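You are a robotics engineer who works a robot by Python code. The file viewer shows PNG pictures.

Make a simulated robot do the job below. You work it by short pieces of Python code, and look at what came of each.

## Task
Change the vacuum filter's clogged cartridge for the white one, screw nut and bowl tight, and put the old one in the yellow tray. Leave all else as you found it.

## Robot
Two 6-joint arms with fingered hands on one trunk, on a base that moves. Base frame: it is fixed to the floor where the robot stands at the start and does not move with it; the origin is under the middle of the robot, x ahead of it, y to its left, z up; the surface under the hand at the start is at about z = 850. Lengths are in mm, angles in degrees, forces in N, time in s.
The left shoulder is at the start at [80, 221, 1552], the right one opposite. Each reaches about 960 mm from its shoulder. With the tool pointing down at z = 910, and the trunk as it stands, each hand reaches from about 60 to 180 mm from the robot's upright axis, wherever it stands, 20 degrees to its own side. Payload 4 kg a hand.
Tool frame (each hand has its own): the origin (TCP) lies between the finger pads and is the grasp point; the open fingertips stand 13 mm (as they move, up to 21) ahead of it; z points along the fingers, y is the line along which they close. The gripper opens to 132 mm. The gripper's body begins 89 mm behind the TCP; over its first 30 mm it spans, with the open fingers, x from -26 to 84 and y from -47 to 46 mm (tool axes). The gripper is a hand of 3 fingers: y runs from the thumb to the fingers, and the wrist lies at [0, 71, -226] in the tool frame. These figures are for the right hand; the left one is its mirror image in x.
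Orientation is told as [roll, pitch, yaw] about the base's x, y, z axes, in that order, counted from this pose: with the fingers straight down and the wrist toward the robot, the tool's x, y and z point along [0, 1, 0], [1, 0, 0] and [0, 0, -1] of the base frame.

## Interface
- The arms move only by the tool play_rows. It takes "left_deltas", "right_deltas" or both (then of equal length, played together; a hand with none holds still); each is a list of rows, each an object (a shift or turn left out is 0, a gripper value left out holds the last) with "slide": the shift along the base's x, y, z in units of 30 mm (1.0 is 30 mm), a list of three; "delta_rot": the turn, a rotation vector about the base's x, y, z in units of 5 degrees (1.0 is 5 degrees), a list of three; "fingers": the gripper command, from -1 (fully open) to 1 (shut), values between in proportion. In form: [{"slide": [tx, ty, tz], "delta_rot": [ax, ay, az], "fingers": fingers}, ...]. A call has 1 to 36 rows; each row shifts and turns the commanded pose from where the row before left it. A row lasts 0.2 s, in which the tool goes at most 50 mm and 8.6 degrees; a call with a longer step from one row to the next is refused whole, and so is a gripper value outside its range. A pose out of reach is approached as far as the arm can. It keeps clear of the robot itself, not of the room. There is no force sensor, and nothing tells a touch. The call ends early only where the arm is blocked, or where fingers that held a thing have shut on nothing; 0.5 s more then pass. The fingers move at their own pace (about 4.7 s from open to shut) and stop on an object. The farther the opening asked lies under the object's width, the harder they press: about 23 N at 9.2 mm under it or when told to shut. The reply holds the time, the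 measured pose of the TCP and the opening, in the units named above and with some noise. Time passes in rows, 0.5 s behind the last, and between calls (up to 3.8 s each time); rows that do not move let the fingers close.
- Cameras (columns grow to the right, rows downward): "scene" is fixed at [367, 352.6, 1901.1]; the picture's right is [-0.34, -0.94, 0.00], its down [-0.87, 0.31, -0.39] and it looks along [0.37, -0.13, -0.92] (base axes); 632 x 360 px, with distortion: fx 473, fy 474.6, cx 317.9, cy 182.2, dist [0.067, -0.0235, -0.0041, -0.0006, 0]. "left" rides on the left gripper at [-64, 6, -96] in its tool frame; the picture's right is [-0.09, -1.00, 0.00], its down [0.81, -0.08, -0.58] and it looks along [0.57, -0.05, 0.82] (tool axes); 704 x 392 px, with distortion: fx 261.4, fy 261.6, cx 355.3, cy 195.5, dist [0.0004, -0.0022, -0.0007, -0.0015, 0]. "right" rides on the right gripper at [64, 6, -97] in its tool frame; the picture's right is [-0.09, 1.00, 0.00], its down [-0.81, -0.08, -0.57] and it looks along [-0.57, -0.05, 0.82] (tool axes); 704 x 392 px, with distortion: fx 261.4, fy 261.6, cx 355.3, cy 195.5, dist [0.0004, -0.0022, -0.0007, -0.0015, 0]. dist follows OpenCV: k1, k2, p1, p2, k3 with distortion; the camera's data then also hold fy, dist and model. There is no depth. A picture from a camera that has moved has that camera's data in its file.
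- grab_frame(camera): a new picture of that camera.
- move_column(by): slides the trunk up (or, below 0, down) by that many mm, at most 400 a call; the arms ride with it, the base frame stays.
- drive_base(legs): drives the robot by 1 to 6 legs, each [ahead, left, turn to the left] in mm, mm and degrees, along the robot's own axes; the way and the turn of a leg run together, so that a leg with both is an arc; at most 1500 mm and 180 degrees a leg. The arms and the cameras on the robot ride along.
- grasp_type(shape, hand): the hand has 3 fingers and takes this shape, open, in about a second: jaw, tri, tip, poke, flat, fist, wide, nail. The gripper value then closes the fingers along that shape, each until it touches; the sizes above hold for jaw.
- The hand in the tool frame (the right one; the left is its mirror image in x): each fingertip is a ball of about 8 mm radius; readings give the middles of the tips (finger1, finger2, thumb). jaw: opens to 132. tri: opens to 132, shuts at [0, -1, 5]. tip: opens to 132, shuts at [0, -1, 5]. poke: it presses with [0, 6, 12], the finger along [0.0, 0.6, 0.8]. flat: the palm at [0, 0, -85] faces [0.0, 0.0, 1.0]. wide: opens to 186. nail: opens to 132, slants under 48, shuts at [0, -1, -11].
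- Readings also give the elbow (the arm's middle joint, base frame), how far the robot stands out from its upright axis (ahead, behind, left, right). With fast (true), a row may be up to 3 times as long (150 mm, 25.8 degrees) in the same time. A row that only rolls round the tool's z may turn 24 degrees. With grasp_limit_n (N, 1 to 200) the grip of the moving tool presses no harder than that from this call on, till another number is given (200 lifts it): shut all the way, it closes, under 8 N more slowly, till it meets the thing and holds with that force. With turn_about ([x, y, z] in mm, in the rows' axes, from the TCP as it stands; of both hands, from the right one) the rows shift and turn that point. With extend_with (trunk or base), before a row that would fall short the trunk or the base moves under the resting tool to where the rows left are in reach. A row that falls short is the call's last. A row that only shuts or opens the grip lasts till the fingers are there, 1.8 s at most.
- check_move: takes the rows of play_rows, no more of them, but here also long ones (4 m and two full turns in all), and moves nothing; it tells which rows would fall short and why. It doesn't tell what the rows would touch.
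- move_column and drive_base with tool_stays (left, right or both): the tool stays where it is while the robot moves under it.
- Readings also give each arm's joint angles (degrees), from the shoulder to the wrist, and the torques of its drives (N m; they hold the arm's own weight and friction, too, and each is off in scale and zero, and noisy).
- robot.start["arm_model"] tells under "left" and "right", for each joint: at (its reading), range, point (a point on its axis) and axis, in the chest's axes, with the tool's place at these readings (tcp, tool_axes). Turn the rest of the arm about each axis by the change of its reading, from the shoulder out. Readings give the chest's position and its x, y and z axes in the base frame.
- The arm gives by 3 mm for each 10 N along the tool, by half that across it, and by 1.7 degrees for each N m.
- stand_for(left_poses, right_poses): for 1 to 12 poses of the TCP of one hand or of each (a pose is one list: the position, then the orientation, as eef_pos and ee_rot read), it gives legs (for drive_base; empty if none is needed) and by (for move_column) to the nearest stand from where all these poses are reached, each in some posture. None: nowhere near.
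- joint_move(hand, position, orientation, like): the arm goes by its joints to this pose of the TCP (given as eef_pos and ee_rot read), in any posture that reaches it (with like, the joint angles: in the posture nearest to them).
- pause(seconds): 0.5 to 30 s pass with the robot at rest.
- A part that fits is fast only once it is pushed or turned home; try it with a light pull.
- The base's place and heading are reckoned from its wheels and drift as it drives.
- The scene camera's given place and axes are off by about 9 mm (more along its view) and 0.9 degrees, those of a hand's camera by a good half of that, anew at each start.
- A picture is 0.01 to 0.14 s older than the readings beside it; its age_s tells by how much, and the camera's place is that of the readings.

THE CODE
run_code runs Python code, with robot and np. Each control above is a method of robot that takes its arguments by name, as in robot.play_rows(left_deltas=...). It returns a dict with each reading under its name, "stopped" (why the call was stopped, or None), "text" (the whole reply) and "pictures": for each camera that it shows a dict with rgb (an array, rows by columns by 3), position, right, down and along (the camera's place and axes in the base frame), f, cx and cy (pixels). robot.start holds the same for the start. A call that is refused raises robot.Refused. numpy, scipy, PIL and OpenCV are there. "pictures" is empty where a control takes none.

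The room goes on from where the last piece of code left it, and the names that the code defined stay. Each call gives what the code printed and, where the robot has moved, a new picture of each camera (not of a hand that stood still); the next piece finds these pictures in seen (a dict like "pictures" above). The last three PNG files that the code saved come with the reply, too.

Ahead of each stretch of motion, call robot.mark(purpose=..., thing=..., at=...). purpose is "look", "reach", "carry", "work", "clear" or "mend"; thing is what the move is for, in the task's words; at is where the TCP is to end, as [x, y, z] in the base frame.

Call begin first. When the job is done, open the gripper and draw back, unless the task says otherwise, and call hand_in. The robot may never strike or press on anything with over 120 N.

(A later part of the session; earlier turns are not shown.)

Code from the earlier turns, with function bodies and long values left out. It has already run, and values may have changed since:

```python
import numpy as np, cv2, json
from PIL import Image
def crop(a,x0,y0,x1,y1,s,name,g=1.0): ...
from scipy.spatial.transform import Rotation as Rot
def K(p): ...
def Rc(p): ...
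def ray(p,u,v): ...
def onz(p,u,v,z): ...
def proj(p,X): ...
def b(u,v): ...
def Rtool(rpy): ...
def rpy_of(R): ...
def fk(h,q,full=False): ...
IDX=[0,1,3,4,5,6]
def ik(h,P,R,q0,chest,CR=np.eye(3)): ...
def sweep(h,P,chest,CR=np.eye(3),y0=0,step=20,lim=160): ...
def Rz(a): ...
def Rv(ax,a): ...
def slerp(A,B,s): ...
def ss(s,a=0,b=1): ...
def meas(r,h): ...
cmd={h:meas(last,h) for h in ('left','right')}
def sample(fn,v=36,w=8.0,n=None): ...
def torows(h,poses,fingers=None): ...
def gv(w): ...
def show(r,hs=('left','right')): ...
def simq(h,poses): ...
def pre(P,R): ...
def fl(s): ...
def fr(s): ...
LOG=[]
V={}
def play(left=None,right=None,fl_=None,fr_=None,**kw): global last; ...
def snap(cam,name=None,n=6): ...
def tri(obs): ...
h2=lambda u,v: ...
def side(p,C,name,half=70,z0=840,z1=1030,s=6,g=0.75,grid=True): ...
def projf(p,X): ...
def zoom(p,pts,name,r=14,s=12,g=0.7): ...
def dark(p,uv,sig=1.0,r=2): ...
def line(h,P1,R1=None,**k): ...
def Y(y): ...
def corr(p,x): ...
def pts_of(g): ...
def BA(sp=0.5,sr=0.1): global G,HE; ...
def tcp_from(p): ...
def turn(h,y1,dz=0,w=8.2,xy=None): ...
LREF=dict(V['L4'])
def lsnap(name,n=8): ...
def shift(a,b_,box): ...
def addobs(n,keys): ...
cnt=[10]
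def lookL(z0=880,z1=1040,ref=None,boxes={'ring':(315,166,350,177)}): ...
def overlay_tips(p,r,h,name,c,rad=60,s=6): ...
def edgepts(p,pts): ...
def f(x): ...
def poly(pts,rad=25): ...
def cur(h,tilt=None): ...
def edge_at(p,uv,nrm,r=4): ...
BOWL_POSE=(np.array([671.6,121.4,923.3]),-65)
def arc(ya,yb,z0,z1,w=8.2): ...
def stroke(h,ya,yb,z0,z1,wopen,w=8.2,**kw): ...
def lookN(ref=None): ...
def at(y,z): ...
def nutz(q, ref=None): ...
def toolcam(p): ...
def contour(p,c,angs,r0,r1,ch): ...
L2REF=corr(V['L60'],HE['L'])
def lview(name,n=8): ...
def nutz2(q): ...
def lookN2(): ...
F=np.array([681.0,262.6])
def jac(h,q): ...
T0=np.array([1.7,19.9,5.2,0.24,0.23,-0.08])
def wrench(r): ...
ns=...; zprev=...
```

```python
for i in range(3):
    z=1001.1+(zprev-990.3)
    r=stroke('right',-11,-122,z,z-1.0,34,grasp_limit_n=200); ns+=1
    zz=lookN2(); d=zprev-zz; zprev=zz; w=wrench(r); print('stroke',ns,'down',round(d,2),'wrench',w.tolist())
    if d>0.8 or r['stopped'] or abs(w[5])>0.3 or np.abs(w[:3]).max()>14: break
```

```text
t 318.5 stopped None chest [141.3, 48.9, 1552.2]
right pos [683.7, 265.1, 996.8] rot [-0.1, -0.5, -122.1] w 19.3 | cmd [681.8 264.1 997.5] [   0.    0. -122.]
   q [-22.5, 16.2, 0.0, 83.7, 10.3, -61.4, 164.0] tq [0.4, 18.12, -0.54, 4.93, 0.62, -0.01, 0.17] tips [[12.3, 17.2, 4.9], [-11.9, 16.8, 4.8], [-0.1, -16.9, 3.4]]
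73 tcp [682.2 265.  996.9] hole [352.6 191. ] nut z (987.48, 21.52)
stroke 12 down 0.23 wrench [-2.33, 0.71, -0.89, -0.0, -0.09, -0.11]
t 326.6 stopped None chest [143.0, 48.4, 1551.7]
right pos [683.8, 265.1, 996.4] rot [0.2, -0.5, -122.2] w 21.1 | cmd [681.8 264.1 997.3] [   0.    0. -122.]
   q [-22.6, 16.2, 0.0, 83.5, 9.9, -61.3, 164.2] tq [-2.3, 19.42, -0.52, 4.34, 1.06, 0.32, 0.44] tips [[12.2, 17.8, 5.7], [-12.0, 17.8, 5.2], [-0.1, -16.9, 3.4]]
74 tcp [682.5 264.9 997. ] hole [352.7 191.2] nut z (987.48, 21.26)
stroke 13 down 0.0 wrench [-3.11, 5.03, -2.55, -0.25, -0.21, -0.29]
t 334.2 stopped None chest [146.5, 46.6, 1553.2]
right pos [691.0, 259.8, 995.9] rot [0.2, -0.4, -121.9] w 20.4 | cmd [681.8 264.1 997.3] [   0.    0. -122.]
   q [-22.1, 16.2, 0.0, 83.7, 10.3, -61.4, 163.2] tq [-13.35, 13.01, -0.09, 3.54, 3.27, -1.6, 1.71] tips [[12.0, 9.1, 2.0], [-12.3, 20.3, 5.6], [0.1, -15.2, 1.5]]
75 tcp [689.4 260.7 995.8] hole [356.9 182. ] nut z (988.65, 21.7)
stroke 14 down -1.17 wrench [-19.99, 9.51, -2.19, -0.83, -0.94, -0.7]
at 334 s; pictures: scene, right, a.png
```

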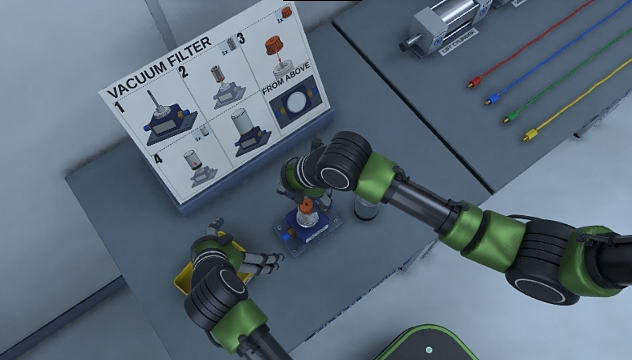

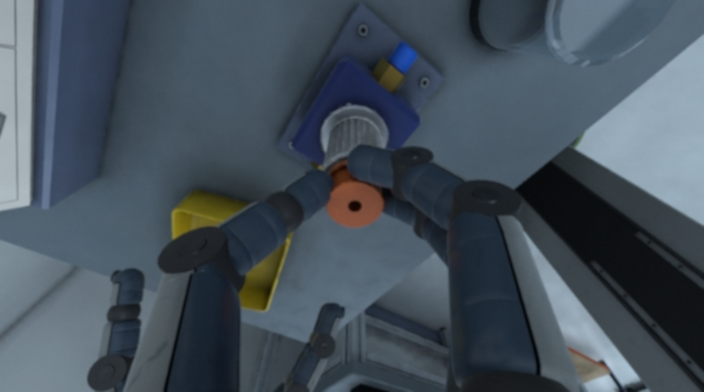

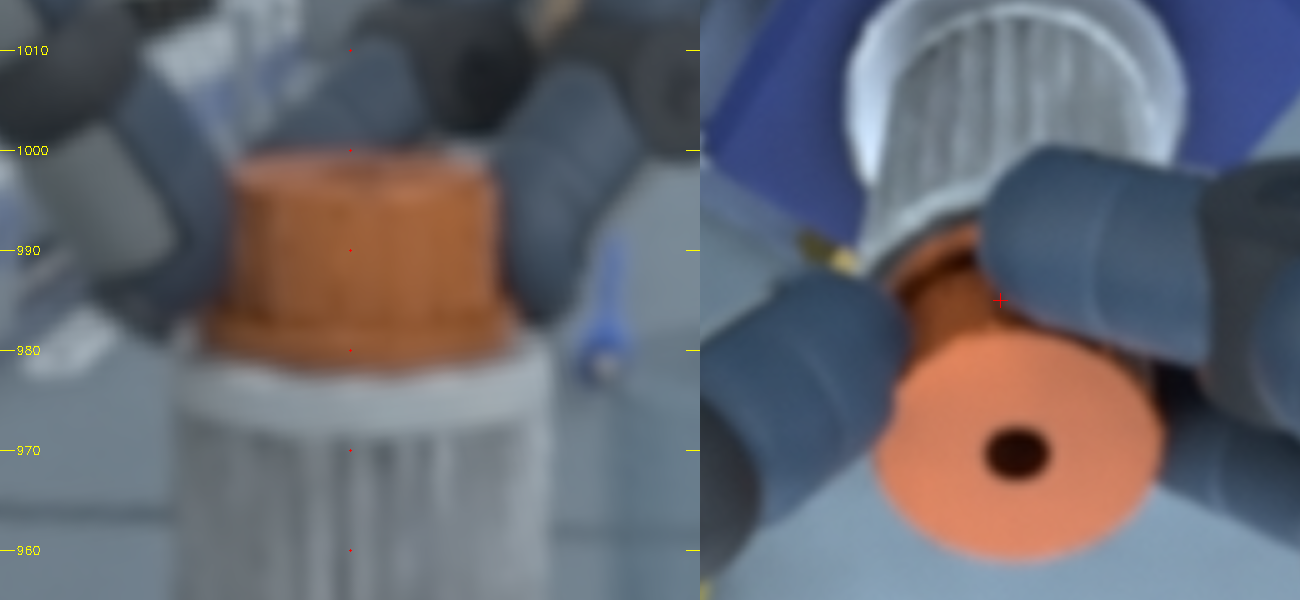

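```python
robot.mark(purpose='clear',thing='nut',at=cmd['right'][0].tolist())
r=play(right=[cmd['right']],fr_={0:gv(42)})
Bp=BOWL_POSE[0]
robot.mark(purpose='reach',thing='bowl',at=Bp.tolist())
pr=sample(poly([cur('right'),[682,264,1036,-116],[Bp[0],Bp[1],1005,-70],[Bp[0],Bp[1],923.5,-65]],[20,28]),v=24)
r=play(right=pr,fr_={0:gv(74)})
p=snap('right','R76'); print(tcp_from(p)); q=lview('L76'); print(nutz2(q))
Image.fromarray(np.hstack([zoom(V[n],[(351,175)],None,r=110,s=3) for n in ('R12','R76')])).save('a.png')
Image.fromarray(np.hstack([side(corr(V['L19'],HE['L']),F,None,half=35,z0=890,z1=1010,s=8),side(q,F,None,half=35,z0=890,z1=1010,s=8)])).save('b.png')
```

```text
t 335.9 stopped None chest [141.9, 48.5, 1552.0]
right pos [680.7, 264.1, 994.7] rot [0.1, -0.3, -122.2] w 43.3 | cmd [681.8 264.1 997.3] [   0.    0. -122.]
   q [-22.6, 15.9, 0.0, 83.8, 10.2, -61.0, 164.1] tq [1.56, 19.57, -0.6, 5.68, 0.23, 0.05, -0.08] tips [[12.7, 29.5, 4.7], [-11.6, 29.2, 5.4], [-0.1, -29.8, 4.3]]
t 339.2 stopped None chest [141.6, 48.1, 1552.0]
right pos [670.5, 122.8, 919.8] rot [0.1, -0.5, -65.3] w 73.0 | cmd [671.6 121.4 923.5] [  0.   0. -65.]
   q [-3.7, 10.3, 0.0, 78.9, 39.5, -89.1, 89.4] tq [2.07, 16.83, -0.61, 5.06, 0.5, -0.23, -0.04] tips [[12.1, 45.3, 5.4], [-11.8, 45.0, 4.7], [-0.2, -46.1, 3.9]]
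[671.5 123.  920.7]
(987.25, 21.46)
at 339 s; pictures: scene, right, a.png, b.png
```

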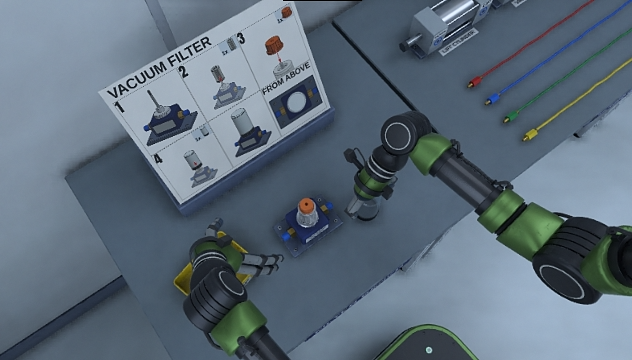

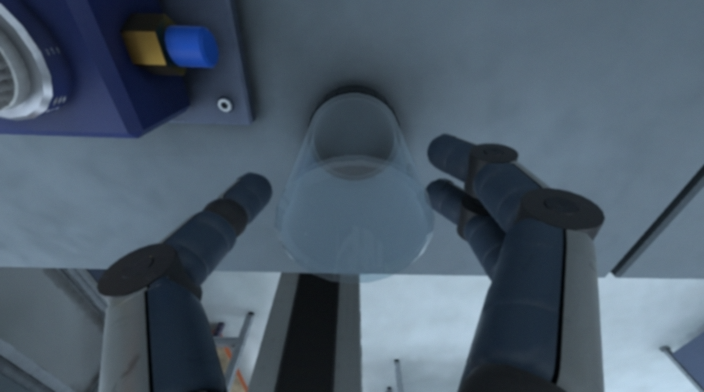

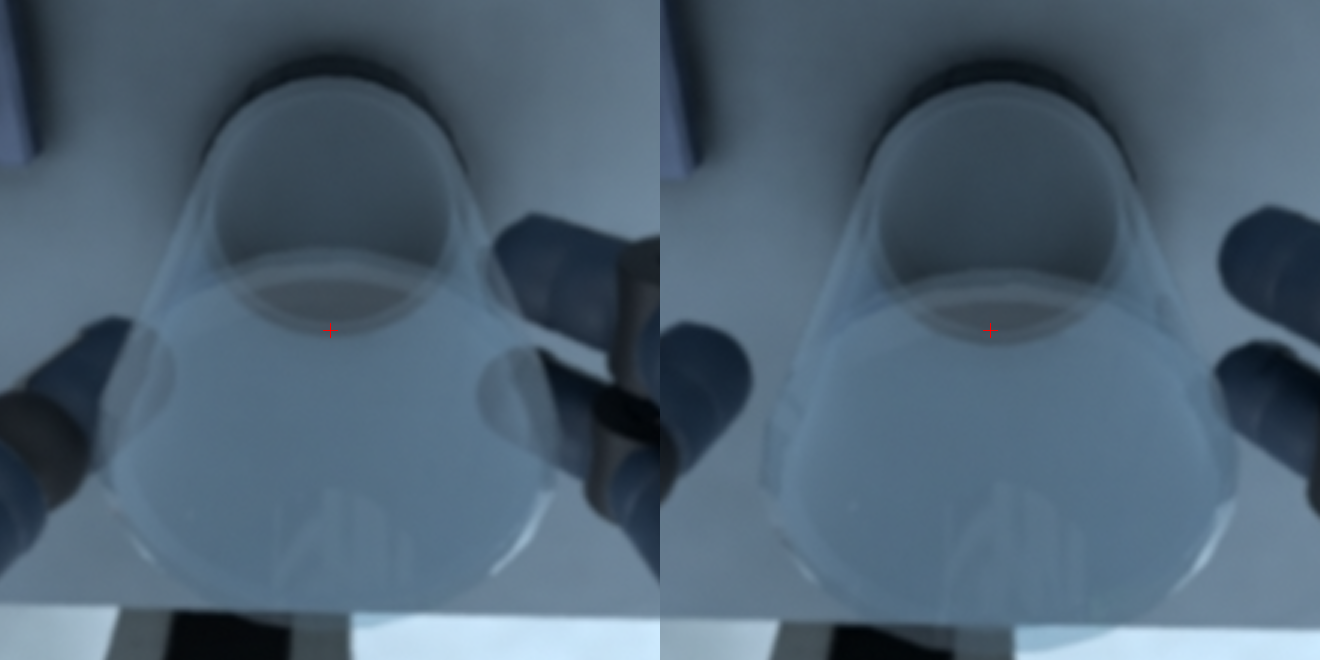

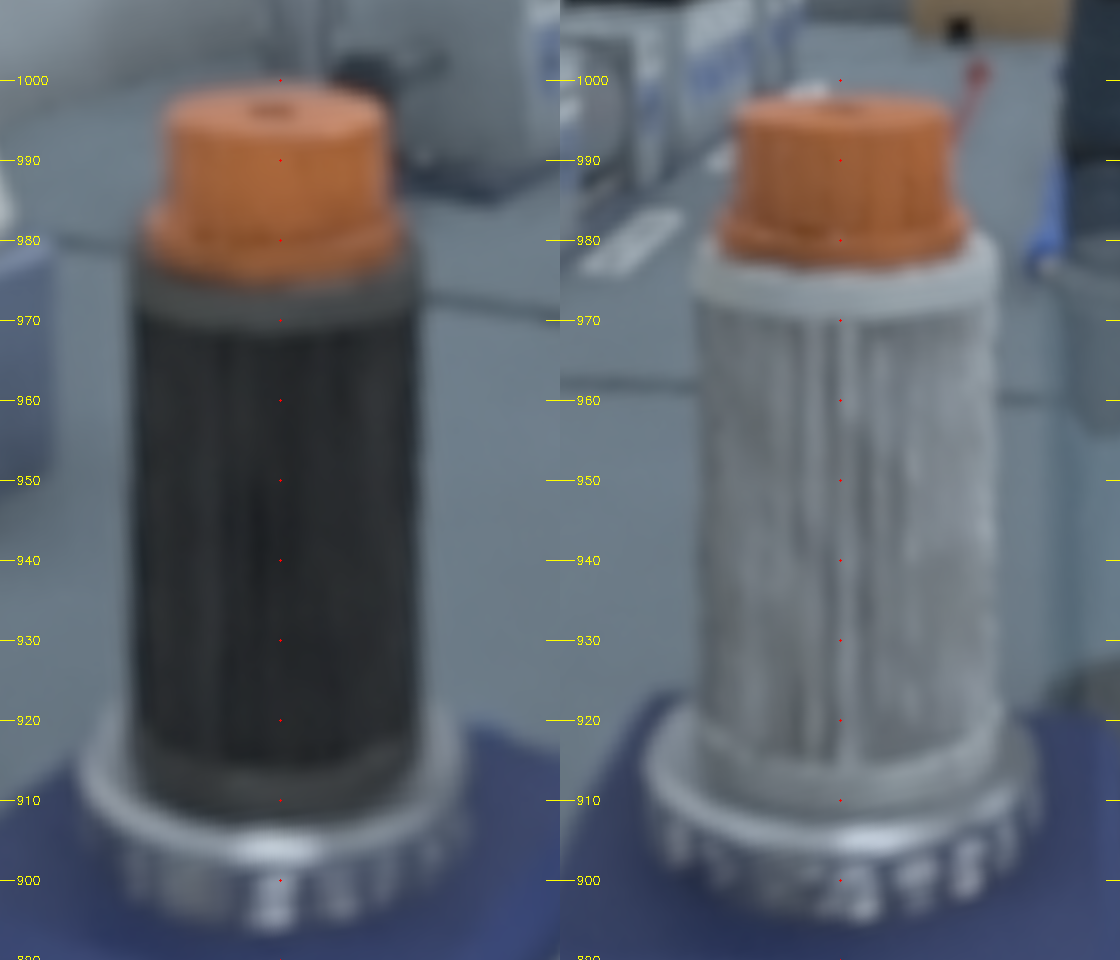

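```python
cmd['right']=(np.array([671.0,122.9,920.4]),Rtool([0.1,-0.35,-65.2]))
Pg=np.array([671.6,121.5,920.6])
r=play(right=[(Pg,Y(-65)),(Pg,Y(-65))],fr_={0:gv(62),1:1})
p=snap('right','R77')
OFF=0.9; OFFX=0.2
if 47<r['right_gripper_width']<53:
    robot.mark(purpose='carry',thing='bowl',at=at(-4,987).tolist())
    pr=sample(poly([cur('right'),[672,125,1070,-62],[*at(-50,1104),-52],[*at(-42,1077),-42]],[55,20]),v=24)
    txt=robot.check_move(right_deltas=torows('right',pr))['text']; print(len(pr),txt)
    if txt.startswith('every'):
        r=play(right=pr)
        p=snap('right','R78'); print(tcp_from(p)); q=lview('L78')
        Image.fromarray(np.hstack([zoom(V[n],[(351,175)],None,r=110,s=2) for n in ('R12','R77','R78')])).save('a.png')
        side(q,F,'b.png',half=50,z0=950,z1=1120,s=6)
```

```text
t 340.8 stopped None chest [141.8, 48.0, 1552.0]
right pos [672.8, 120.3, 921.1] rot [0.0, 0.3, -65.2] w 50.1 | cmd [671.6 121.5 920.6] [  0.   0. -65.]
   q [-3.2, 10.3, 0.0, 78.8, 40.2, -89.5, 89.0] tq [1.72, 17.79, -0.68, 4.84, 0.56, -0.38, -0.11] tips [[12.0, 33.8, 5.0], [-11.6, 33.2, 4.6], [-0.2, -31.8, 2.9]]
15 every row is in reach
right fingertips at the last pose, as now bent (base frame): [[714.0, 249.0, 1072.0], [697.0, 231.0, 1072.0], [656.0, 284.0, 1074.0]]
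t 344.3 stopped None chest [142.1, 48.6, 1552.0]
right pos [680.4, 262.6, 1078.4] rot [0.2, 0.4, -41.8] w 49.8 | cmd [ 680.2  263.1 1077. ] [  0.   0. -42.]
   q [-16.8, 29.4, 0.0, 77.0, 42.3, -108.8, 93.0] tq [2.52, 25.23, -0.82, 4.7, 0.56, -0.37, -0.05] tips [[12.0, 33.8, 5.0], [-11.6, 33.2, 4.6], [-0.2, -31.8, 2.9]]
[ 680.6  262.6 1077.7]
at 344 s; pictures: scene, right, a.png, b.png
```

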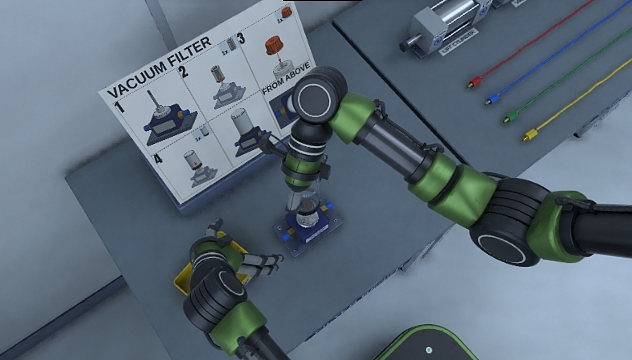

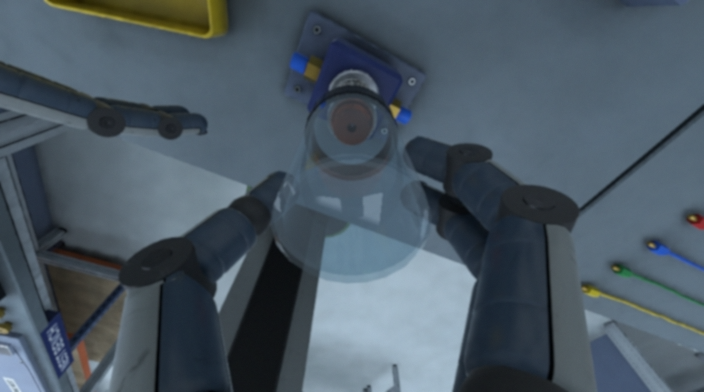

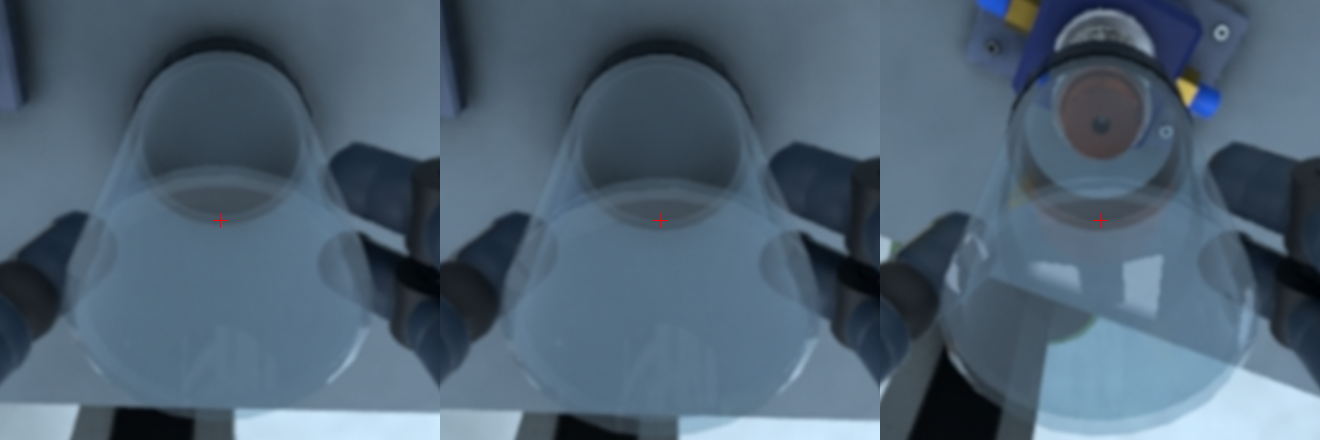

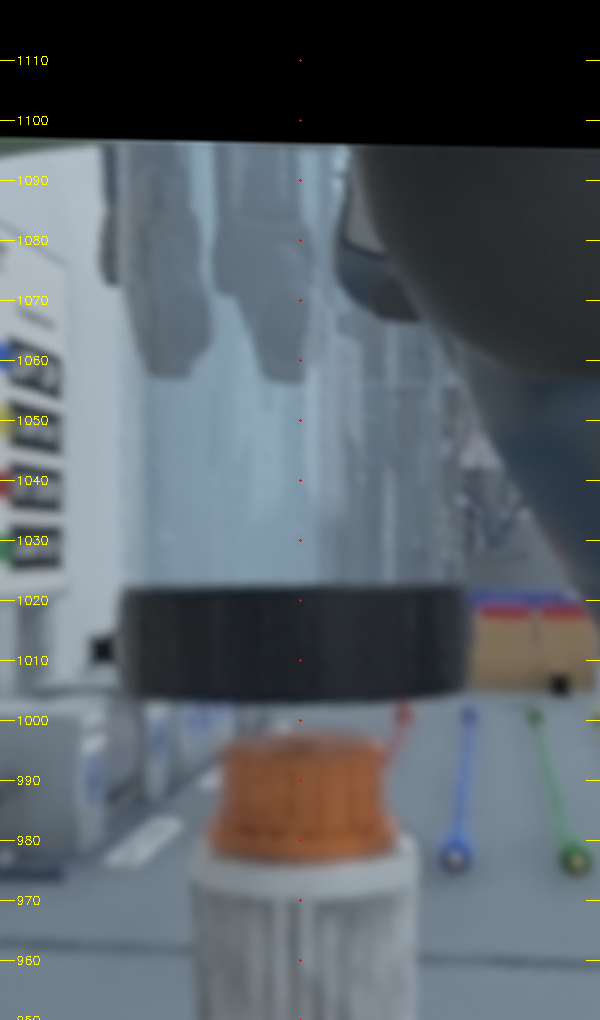

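```python
cmd['right']=(np.array([680.5,262.7,1077.8]),Rtool([0.1,0.2,-41.9]))
F=np.array([680.5,262.4])
r=play(right=line('right',at(-8,993),Y(-8),v=13))
p=snap('right','R79'); print(tcp_from(p)); q=lview('L79')
Image.fromarray(np.hstack([zoom(V[n],[(351,150)],None,r=80,s=4) for n in ('R7','R79')])).save('a.png')
side(q,[681,262.7],'b.png',half=45,z0=880,z1=1030,s=7);
```

```text
t 346.6 stopped None chest [142.8, 49.7, 1551.5]
right pos [680.1, 260.8, 992.1] rot [-0.2, -0.1, -8.2] w 49.8 | cmd [679.6 262.3 993. ] [ 0.  0. -8.]
   q [-18.8, 36.3, 0.0, 51.4, 31.2, -113.3, 54.2] tq [2.69, 26.76, -0.3, 4.79, 0.46, -0.72, -0.06] tips [[12.0, 33.8, 5.0], [-11.6, 33.2, 4.6], [-0.2, -31.8, 2.9]]
[680.6 261.4 993.3]
at 347 s; pictures: scene, right, a.png, b.png
```

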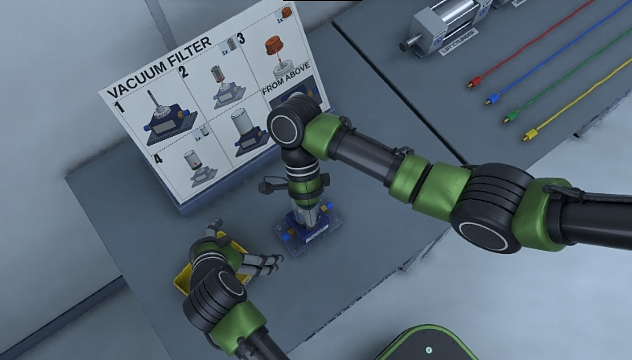

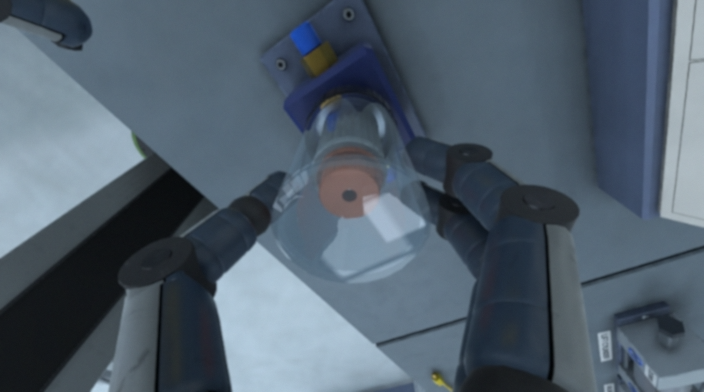

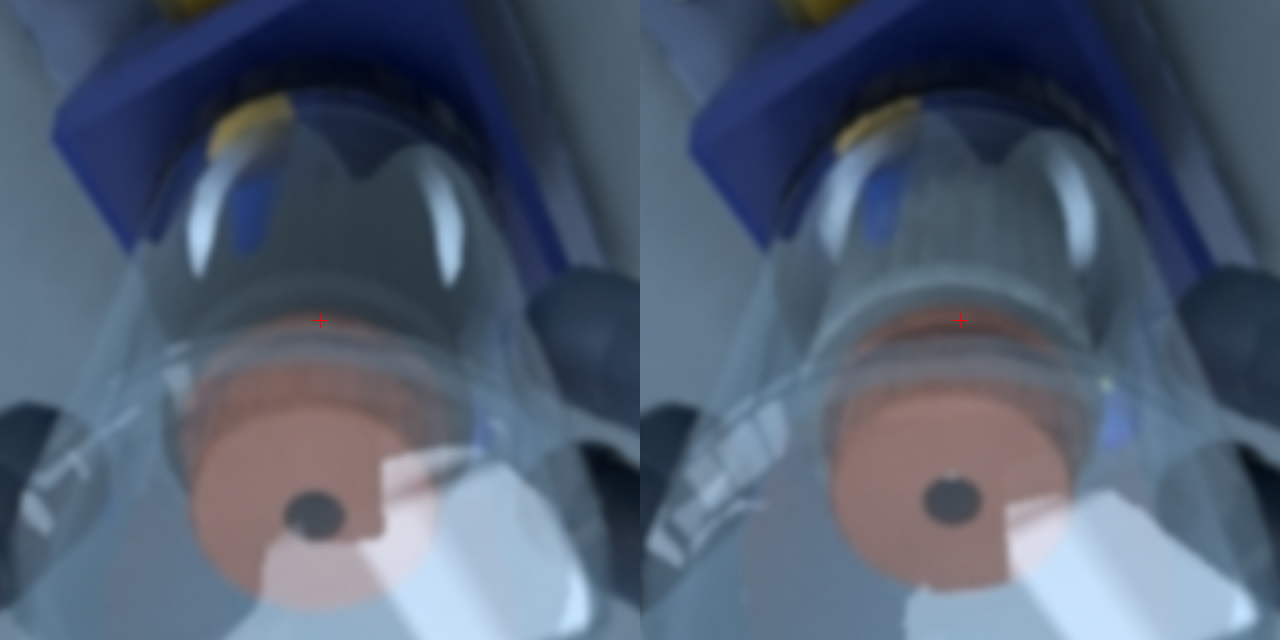

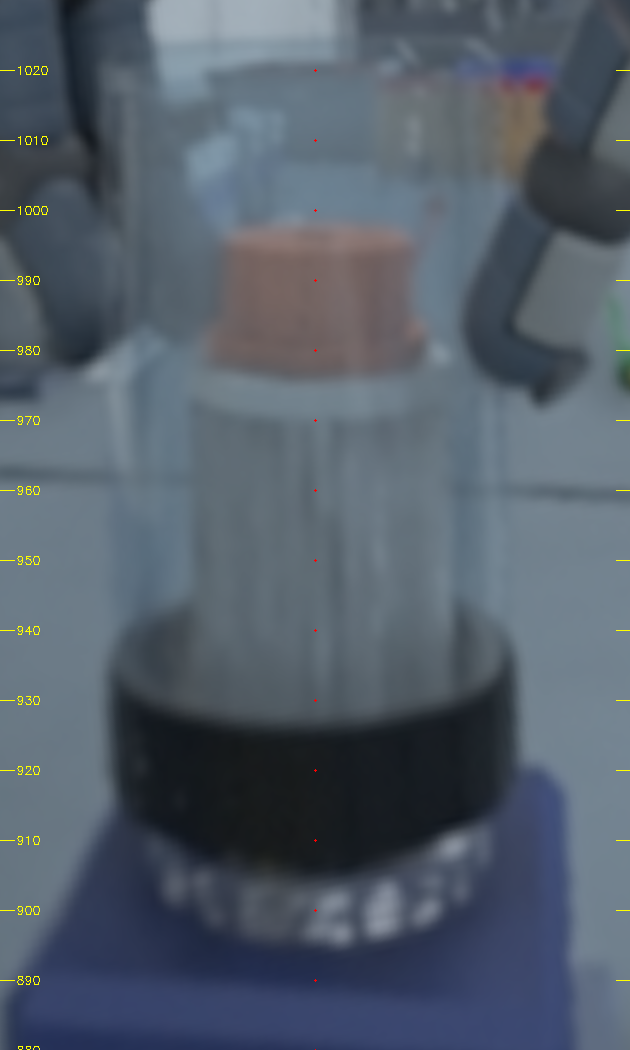

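```python
def ringz(q):
    im=side(q,[681,262.7],None,half=12,z0=905,z1=940,s=10,g=1,grid=False).astype(float).mean(2)
    v=cv2.GaussianBlur(im.mean(1)[:,None],(0,0),4)[:,0]; z=940-np.arange(len(v))/10
    g=-np.gradient(v); i=g.argmax(); sl=slice(max(0,i-25),i+25); w=np.clip(g[sl],0,None)**2
    return round(float((w*z[sl]).sum()/w.sum()),2)
cnt[0]=80
def lookB():
    cnt[0]+=1; n=cnt[0]; q=lview('L%d'%n); p=snap('right','R%d'%n); zz=ringz(q)
    side(q,[681,262.7],'b.png',half=45,z0=880,z1=1030,s=6)
    print(n,'tcp',tcp_from(p),'ring z',zz); return zz
print(ringz(q))
F=np.array([679.9,262.5])
r=play(right=line('right',at(-3,984),Y(-3),v=3))
zprev=lookB()
```

```text
926.79
t 347.9 stopped None chest [142.6, 48.6, 1551.3]
right pos [680.6, 260.8, 984.5] rot [-0.1, -0.1, -3.1] w 49.8 | cmd [679.  262.3 984. ] [ 0.  0. -3.]
   q [-19.2, 37.7, 0.0, 47.5, 28.6, -113.6, 48.3] tq [0.01, 25.11, -0.49, 3.64, 0.48, -0.12, -0.33] tips [[12.5, 32.2, 5.5], [-11.6, 32.4, 5.2], [0.0, -32.9, 2.4]]
81 tcp [679.4 261.4 984.9] ring z 918.69
at 348 s; pictures: scene, right, b.png
```

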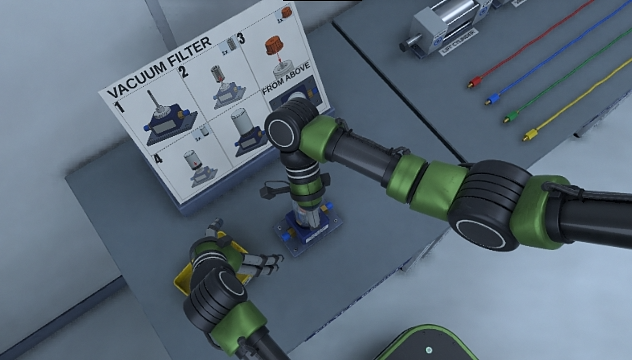

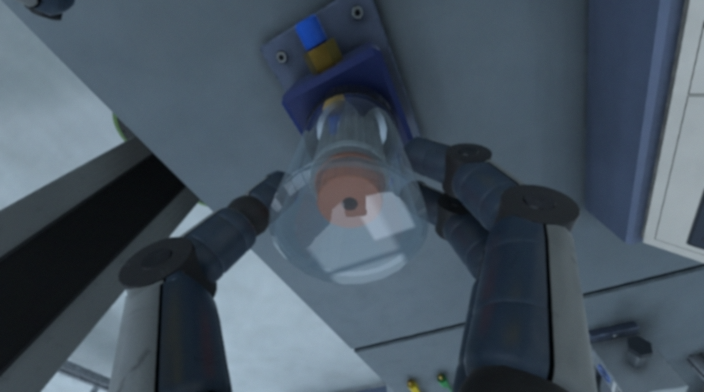

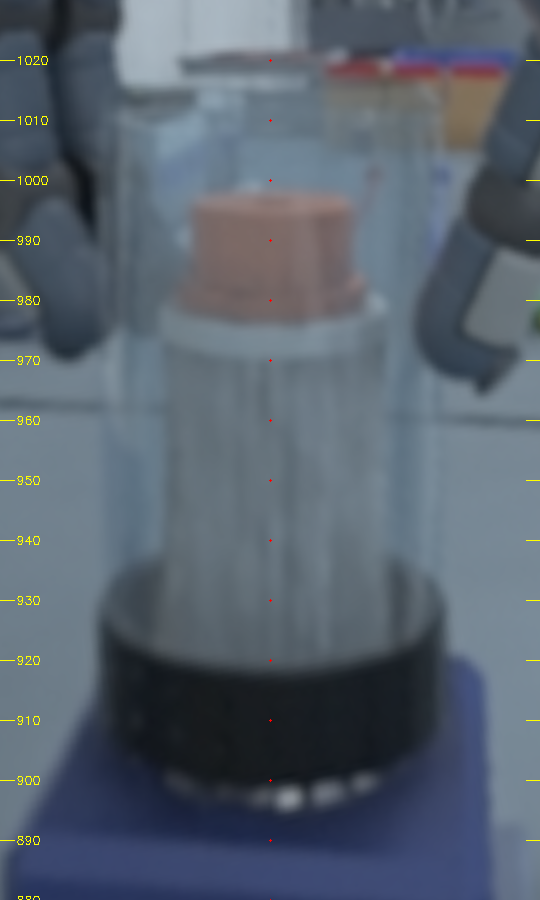

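```python
robot.mark(purpose='work',thing='bowl',at=at(-122,983).tolist())
F0=F.copy(); F=np.array([680.7,262.5])
pr=sample(lambda s:(at(-3-119*s,984-1.8*s)+np.r_[(F0-F)*(1-s),0],Y(-3-119*s)),w=8.2)
r=play(right=pr); ns=1
zz=lookB(); print('down',zprev-zz,wrench(r).tolist()); zprev=zz
```

```text
t 351.9 stopped None chest [141.5, 48.1, 1551.8]
right pos [681.1, 263.5, 983.6] rot [0.0, 0.0, -121.8] w 49.8 | cmd [681.  263.4 982.2] [   0.    0. -122.]
   q [-22.4, 15.7, 0.0, 82.2, 10.8, -59.2, 163.1] tq [3.39, 17.05, -0.22, 3.93, -0.09, 0.06, -0.14] tips [[12.5, 32.2, 5.5], [-11.6, 32.4, 5.2], [0.0, -32.9, 2.4]]
82 tcp [680.6 265.8 985. ] ring z 917.74
down 0.9500000000000455 [1.28, -1.58, -3.72, 0.16, 0.05, -0.05]
at 352 s; pictures: scene, right, b.png
```

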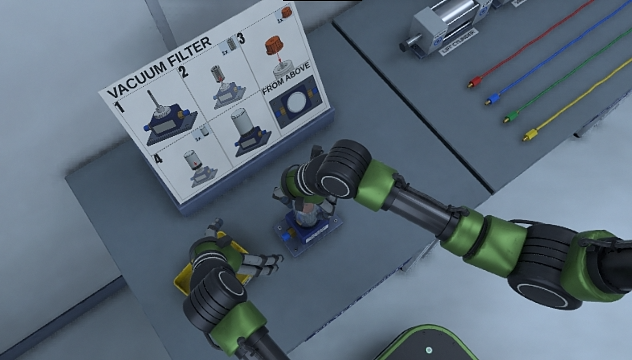

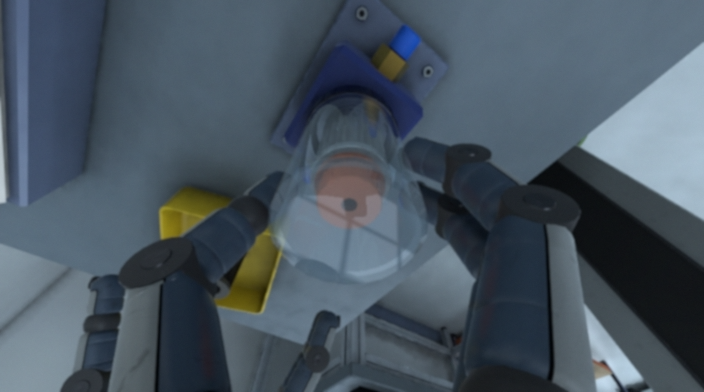

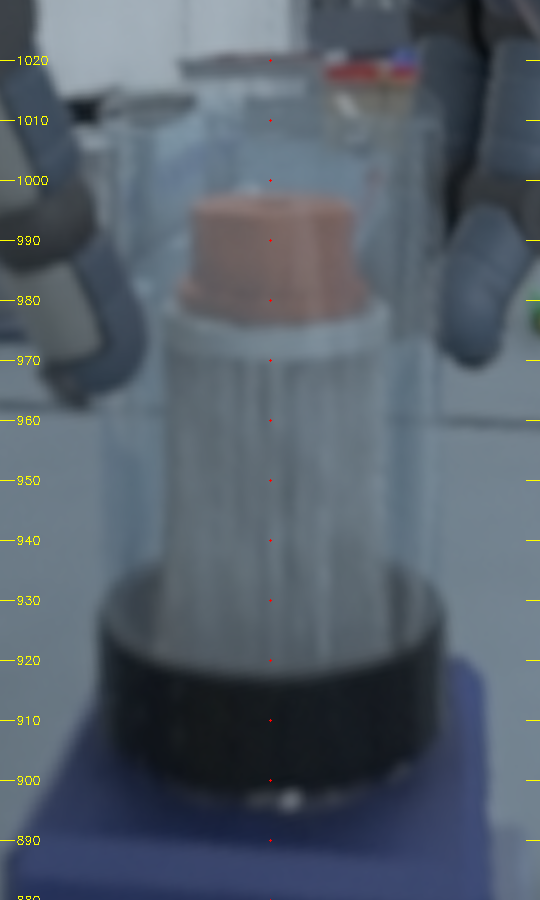

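```python
BOX=(262,62,366,138); F=np.array([680.5,262.6])
for i in range(6):
    z=983.0-0.5*i
    r=stroke('right',-3,-122,z,z-1.1,64); ns+=1
    zz=lookB(); d=zprev-zz; zprev=zz; w=wrench(r); print('stroke',ns,'down',round(d,2),'wrench',w.tolist())
    if d<0.25 or d>1.3 or r['stopped'] or abs(w[5])>0.45 or np.abs(w[:3]).max()>14: break
```

```text
t 359.8 stopped None chest [142.5, 49.2, 1551.9]
right pos [681.3, 262.7, 980.2] rot [-0.1, -0.2, -121.8] w 48.8 | cmd [680.8 263.5 981.9] [   0.    0. -122.]
   q [-22.3, 15.7, 0.0, 81.7, 11.0, -58.8, 163.0] tq [1.12, 17.95, -0.38, 5.02, 0.3, -0.23, 0.12] tips [[12.5, 32.2, 5.5], [-11.9, 33.6, 5.2], [0.6, -32.2, 4.5]]
83 tcp [681.7 263.9 980.6] ring z 917.2
stroke 2 down 0.54 wrench [-2.36, -1.16, 0.11, -0.02, -0.1, -0.17]
t 367.7 stopped None chest [142.4, 49.2, 1551.9]
right pos [683.0, 264.2, 979.5] rot [0.0, 0.2, -122.0] w 49.4 | cmd [680.8 263.5 981.4] [   0.    0. -122.]
   q [-22.4, 15.5, 0.0, 81.9, 10.8, -58.4, 163.2] tq [0.84, 17.67, -0.15, 5.09, 0.29, -0.27, 0.1] tips [[12.5, 32.2, 5.5], [-11.9, 33.6, 5.2], [-0.2, -33.1, 2.7]]
84 tcp [682.4 264.1 979.3] ring z 916.43
stroke 3 down 0.77 wrench [-2.7, -1.21, 0.2, -0.04, -0.14, -0.16]
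t 375.7 stopped None chest [142.8, 49.5, 1551.9]
right pos [682.7, 263.3, 978.8] rot [-0.1, 0.0, -122.2] w 49.1 | cmd [680.8 263.5 980.9] [   0.    0. -122.]
   q [-22.5, 15.5, 0.0, 81.6, 10.7, -58.3, 163.5] tq [1.37, 18.72, -0.48, 6.16, 0.24, -0.23, 0.04] tips [[12.5, 32.2, 5.5], [-11.6, 32.1, 4.5], [-0.5, -33.1, 3.4]]
85 tcp [681.2 264.6 978.3] ring z 915.72
stroke 4 down 0.71 wrench [-2.7, -2.27, 3.05, 0.0, -0.11, -0.11]
t 383.7 stopped None chest [143.0, 49.2, 1552.6]
right pos [682.3, 263.8, 977.4] rot [-0.3, -0.1, -122.0] w 49.4 | cmd [680.8 263.5 980.4] [   0.    0. -122.]
   q [-22.3, 15.6, 0.0, 81.5, 11.0, -58.5, 163.1] tq [-0.8, 18.12, -0.59, 6.05, 0.72, -0.55, 0.38] tips [[12.5, 32.2, 5.5], [-11.6, 32.1, 4.5], [-0.2, -33.5, 3.4]]
86 tcp [682.9 264.5 978.6] ring z 915.08
stroke 5 down 0.64 wrench [-5.97, -1.07, 3.53, -0.13, -0.23, -0.27]
t 391.7 stopped None chest [142.5, 49.2, 1552.7]
right pos [681.3, 263.7, 977.3] rot [-0.4, -0.1, -122.3] w 48.9 | cmd [680.8 263.5 979.9] [   0.    0. -122.]
   q [-22.3, 15.7, 0.0, 81.2, 11.0, -58.1, 163.4] tq [1.18, 18.64, -0.92, 4.8, 0.32, -0.34, 0.06] tips [[12.5, 32.2, 5.5], [-11.9, 33.2, 4.7], [-0.5, -31.8, 3.7]]
87 tcp [683.8 264.2 976.8] ring z 914.27
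stroke 6 down 0.81 wrench [-2.38, -1.37, 0.45, -0.04, -0.03, -0.07]
t 399.6 stopped None chest [142.5, 49.9, 1552.4]
right pos [681.6, 263.7, 977.0] rot [-0.4, 0.2, -122.3] w 50.2 | cmd [680.8 263.5 979.4] [   0.    0. -122.]
   q [-22.3, 15.3, 0.0, 81.5, 11.1, -57.8, 163.2] tq [0.19, 15.5, -0.42, 4.58, 0.38, -0.86, 0.21] tips [[12.0, 34.0, 5.1], [-11.9, 33.2, 4.7], [0.2, -31.9, 2.9]]
88 tcp [681.5 264.8 976.1] ring z 913.56
stroke 7 down 0.71 wrench [-5.23, -2.56, -0.09, -0.06, -0.21, -0.19]
at 400 s; pictures: scene, right, b.png
```

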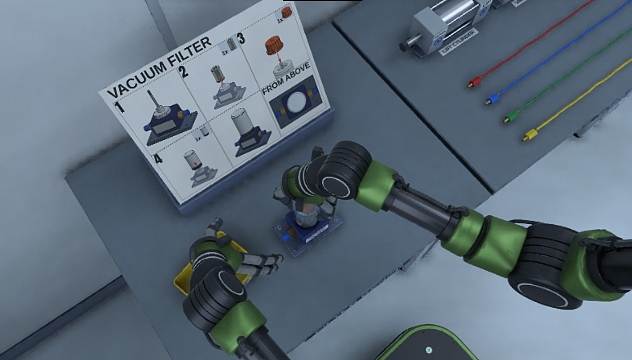

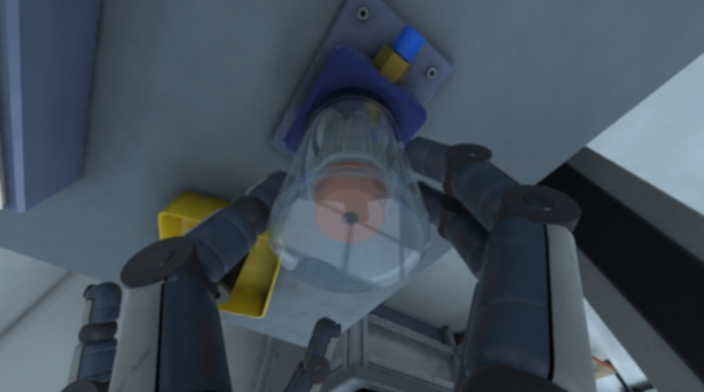

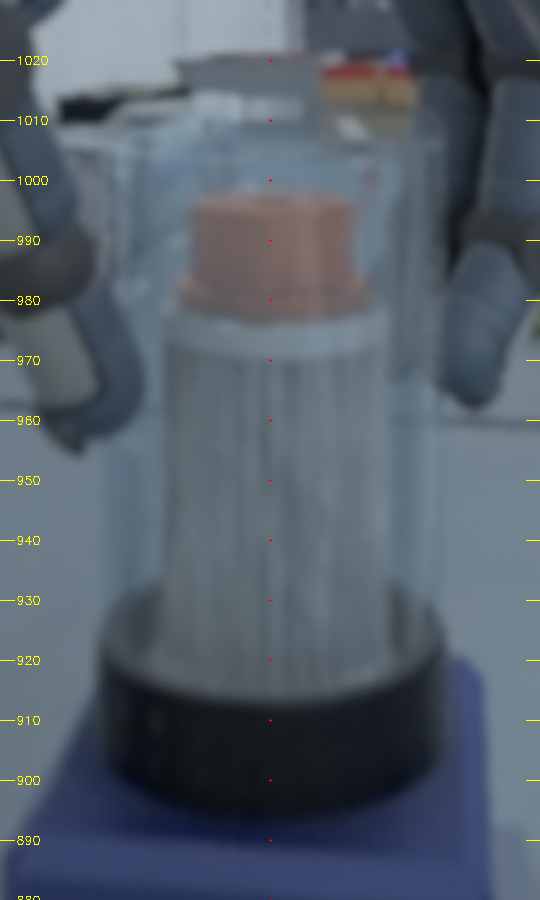

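```python
TB={-122:[1.7,19.5,5.2,.24,.2,-.08],-108:[1.7,20.2,5.2,.32,.2,-.06],-73:[1.7,22.6,5.1,.5,-.03,-.05],-45:[1.8,24.6,4.9,.55,-.3,-.05],-3:[1.8,27,4.6,.44,-.55,-.08]}
def wr(r):
    global T0
    y=r['right_ee_rot'][2]; ks=sorted(TB); T0=np.array([np.interp(y,ks,[TB[k][i] for k in ks]) for i in range(6)]); return wrench(r)
cmd['right']=(cmd['right'][0]-[0.9,0.5,2.5],cmd['right'][1])
r=stroke('right',-3,-78,979,978.5,64)
zz=lookB(); print('down',zprev-zz,wr(r).tolist()); zprev=zz
```

```text
t 406.3 stopped None chest [142.2, 49.9, 1552.4]
right pos [681.3, 263.9, 977.0] rot [-0.2, -0.1, -77.1] w 49.5 | cmd [680.1 263.4 978.5] [  0.   0. -78.]
   q [-17.6, 21.4, 0.0, 72.9, 36.4, -77.1, 113.0] tq [2.6, 20.03, -0.31, 5.1, 0.52, -0.22, 0.69] tips [[11.3, 33.0, 5.4], [-11.5, 34.0, 5.1], [0.2, -31.9, 2.9]]
89 tcp [681.1 264.2 977.2] ring z 912.92
down 0.6399999999999864 [-2.36, -2.35, 0.86, 0.11, -0.02, -0.68]
at 406 s; pictures: scene, right, b.png
```

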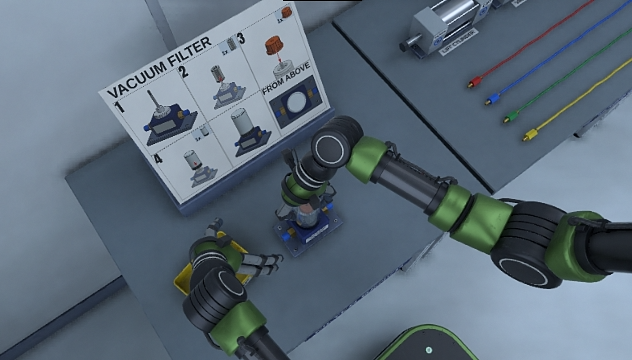

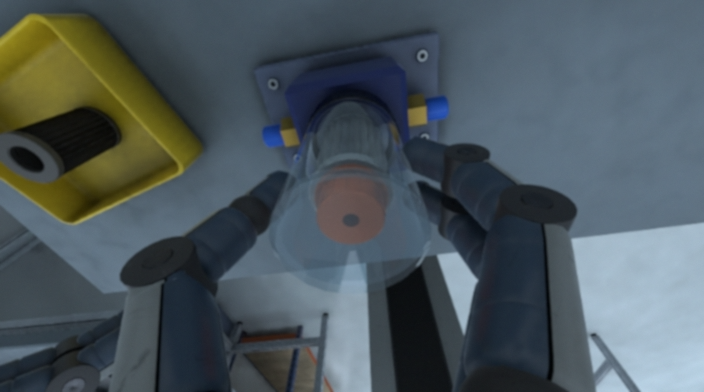

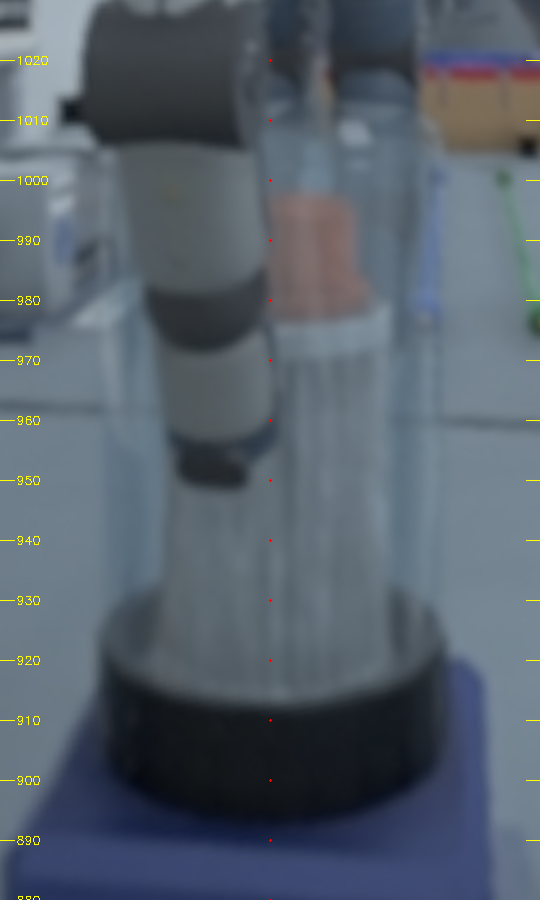

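```python
r=play(right=arc(-78,-96,978.5,978.4,w=5))
zz=lookB(); print('down',zprev-zz,wr(r).tolist()); zprev=zz
def ringtex(n):
    p=V[n]; b0=shift(L2REF,p,BOX); q=dict(L2REF); q['rgb']=p['rgb']; q['cx']+=b0[0]; q['cy']+=b0[1]
    im=side(q,[681,262.7],None,half=32,z0=890,z1=925,s=12,g=1,grid=False).astype(float)
    return np.clip((im-2)*8,0,255).astype(np.uint8)
Image.fromarray(np.vstack([ringtex(n) for n in ('L88','L89','L90')])).save('a.png')
```

```text
t 407.9 stopped None chest [143.5, 49.5, 1552.1]
right pos [681.3, 262.9, 977.2] rot [-0.2, -0.1, -94.4] w 49.3 | cmd [680.4 263.5 978.4] [  0.   0. -96.]
   q [-19.1, 18.4, 0.0, 77.2, 29.5, -68.1, 130.2] tq [1.85, 19.97, -0.53, 5.71, 0.5, 0.28, 0.8] tips [[11.3, 33.0, 5.4], [-11.8, 32.6, 5.2], [0.2, -31.9, 2.9]]
90 tcp [679.9 264.2 977.2] ring z 912.86
down 0.05999999999994543 [-2.07, -0.54, 1.29, -0.0, -0.1, -0.96]
at 408 s; pictures: scene, right, b.png, a.png
```

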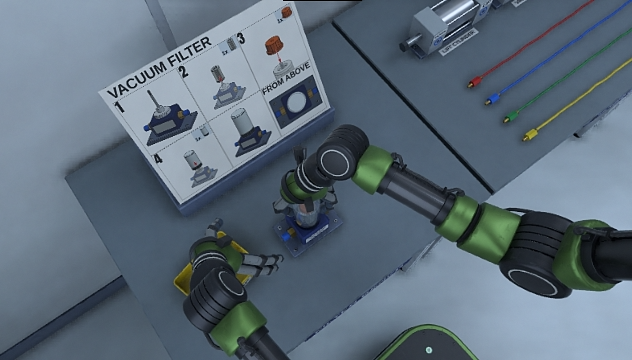

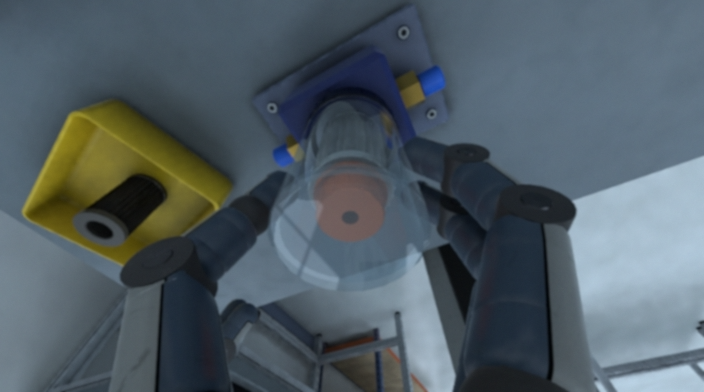

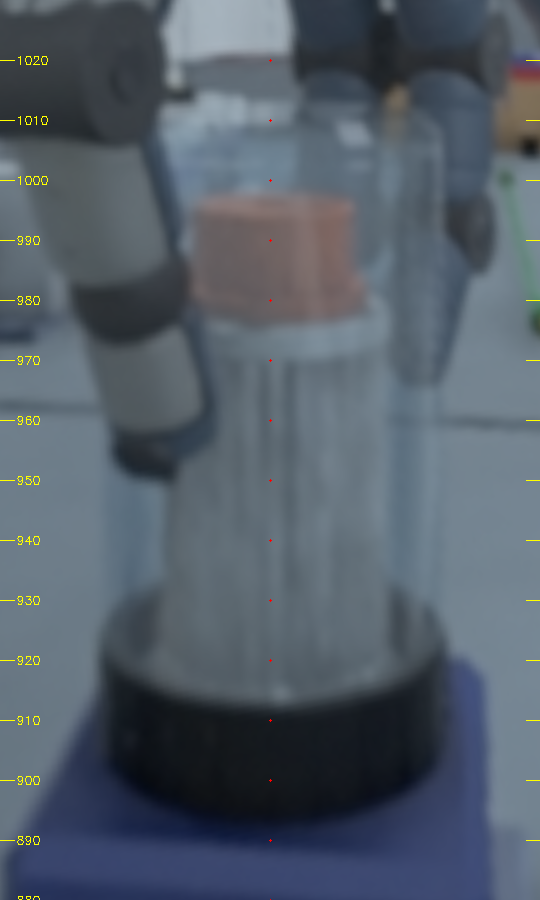

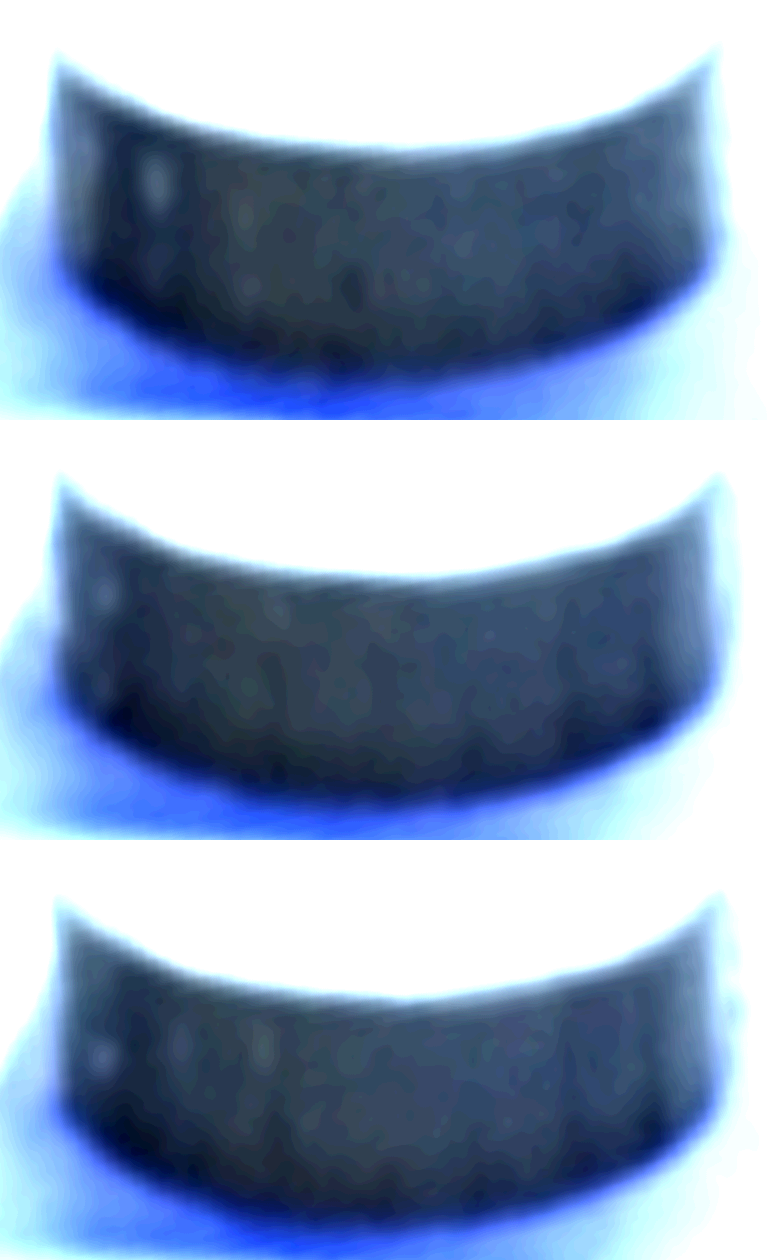

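```python
r=play(right=arc(-96,-114,978.4,978.4,w=5))
zz=lookB(); print('down',zprev-zz,wr(r).tolist()); zprev=zz
Image.fromarray(np.vstack([ringtex(n) for n in ('L89','L90','L91')])).save('a.png')
def truez(q):
    z=ringz(q); c=q['position']; D=np.hypot(681-c[0],262.7-c[1]); return c[2]-(c[2]-z)*(D-28)/D
def holez(q,uv):
    d=ray(q,*dark(q,uv,1.2,2)); c=q['position']; D=np.hypot(681-c[0],262.7-c[1]); return c[2]+d[2]*D/np.hypot(d[0],d[1])
q0=corr(LREF,HE['L']); q1=lview('L92')
for q in (q0,q1):
    sc=[dark(q,projf(q,pts_of(G)[k])[0],1.0,1.5) for k in ('sF','sL')]
    print('ring',truez(q),'nut hole',holez(q,projf(q,[680.8,262.7,996.2])[0]),'screw dv',[round(sc[i][1]-projf(q,pts_of(G)[k])[0][1],2) for i,k in enumerate(('sF','sL'))])
```

```text
t 409.8 stopped None chest [143.2, 49.6, 1552.1]
right pos [680.9, 262.8, 977.7] rot [-0.1, -0.1, -112.2] w 48.7 | cmd [680.7 263.5 978.4] [   0.    0. -114.]
   q [-21.1, 16.2, 0.0, 80.4, 18.5, -60.9, 150.7] tq [5.0, 19.47, -0.21, 5.64, 0.1, 0.27, 0.71] tips [[11.3, 33.0, 5.4], [-12.2, 32.1, 4.4], [0.0, -33.4, 3.9]]
91 tcp [679.5 263.7 978.2] ring z 912.95
down -0.09000000000003183 [0.17, -3.16, 1.94, 0.26, 0.18, -0.98]
ring 926.1630299067157 nut hole 996.6104007958444 screw dv [np.float64(0.0), np.float64(0.45)]
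ring 926.103627652672 nut hole 996.0176933097441 screw dv [np.float64(0.0), np.float64(0.1)]
at 410 s; pictures: scene, right, b.png, a.png
```

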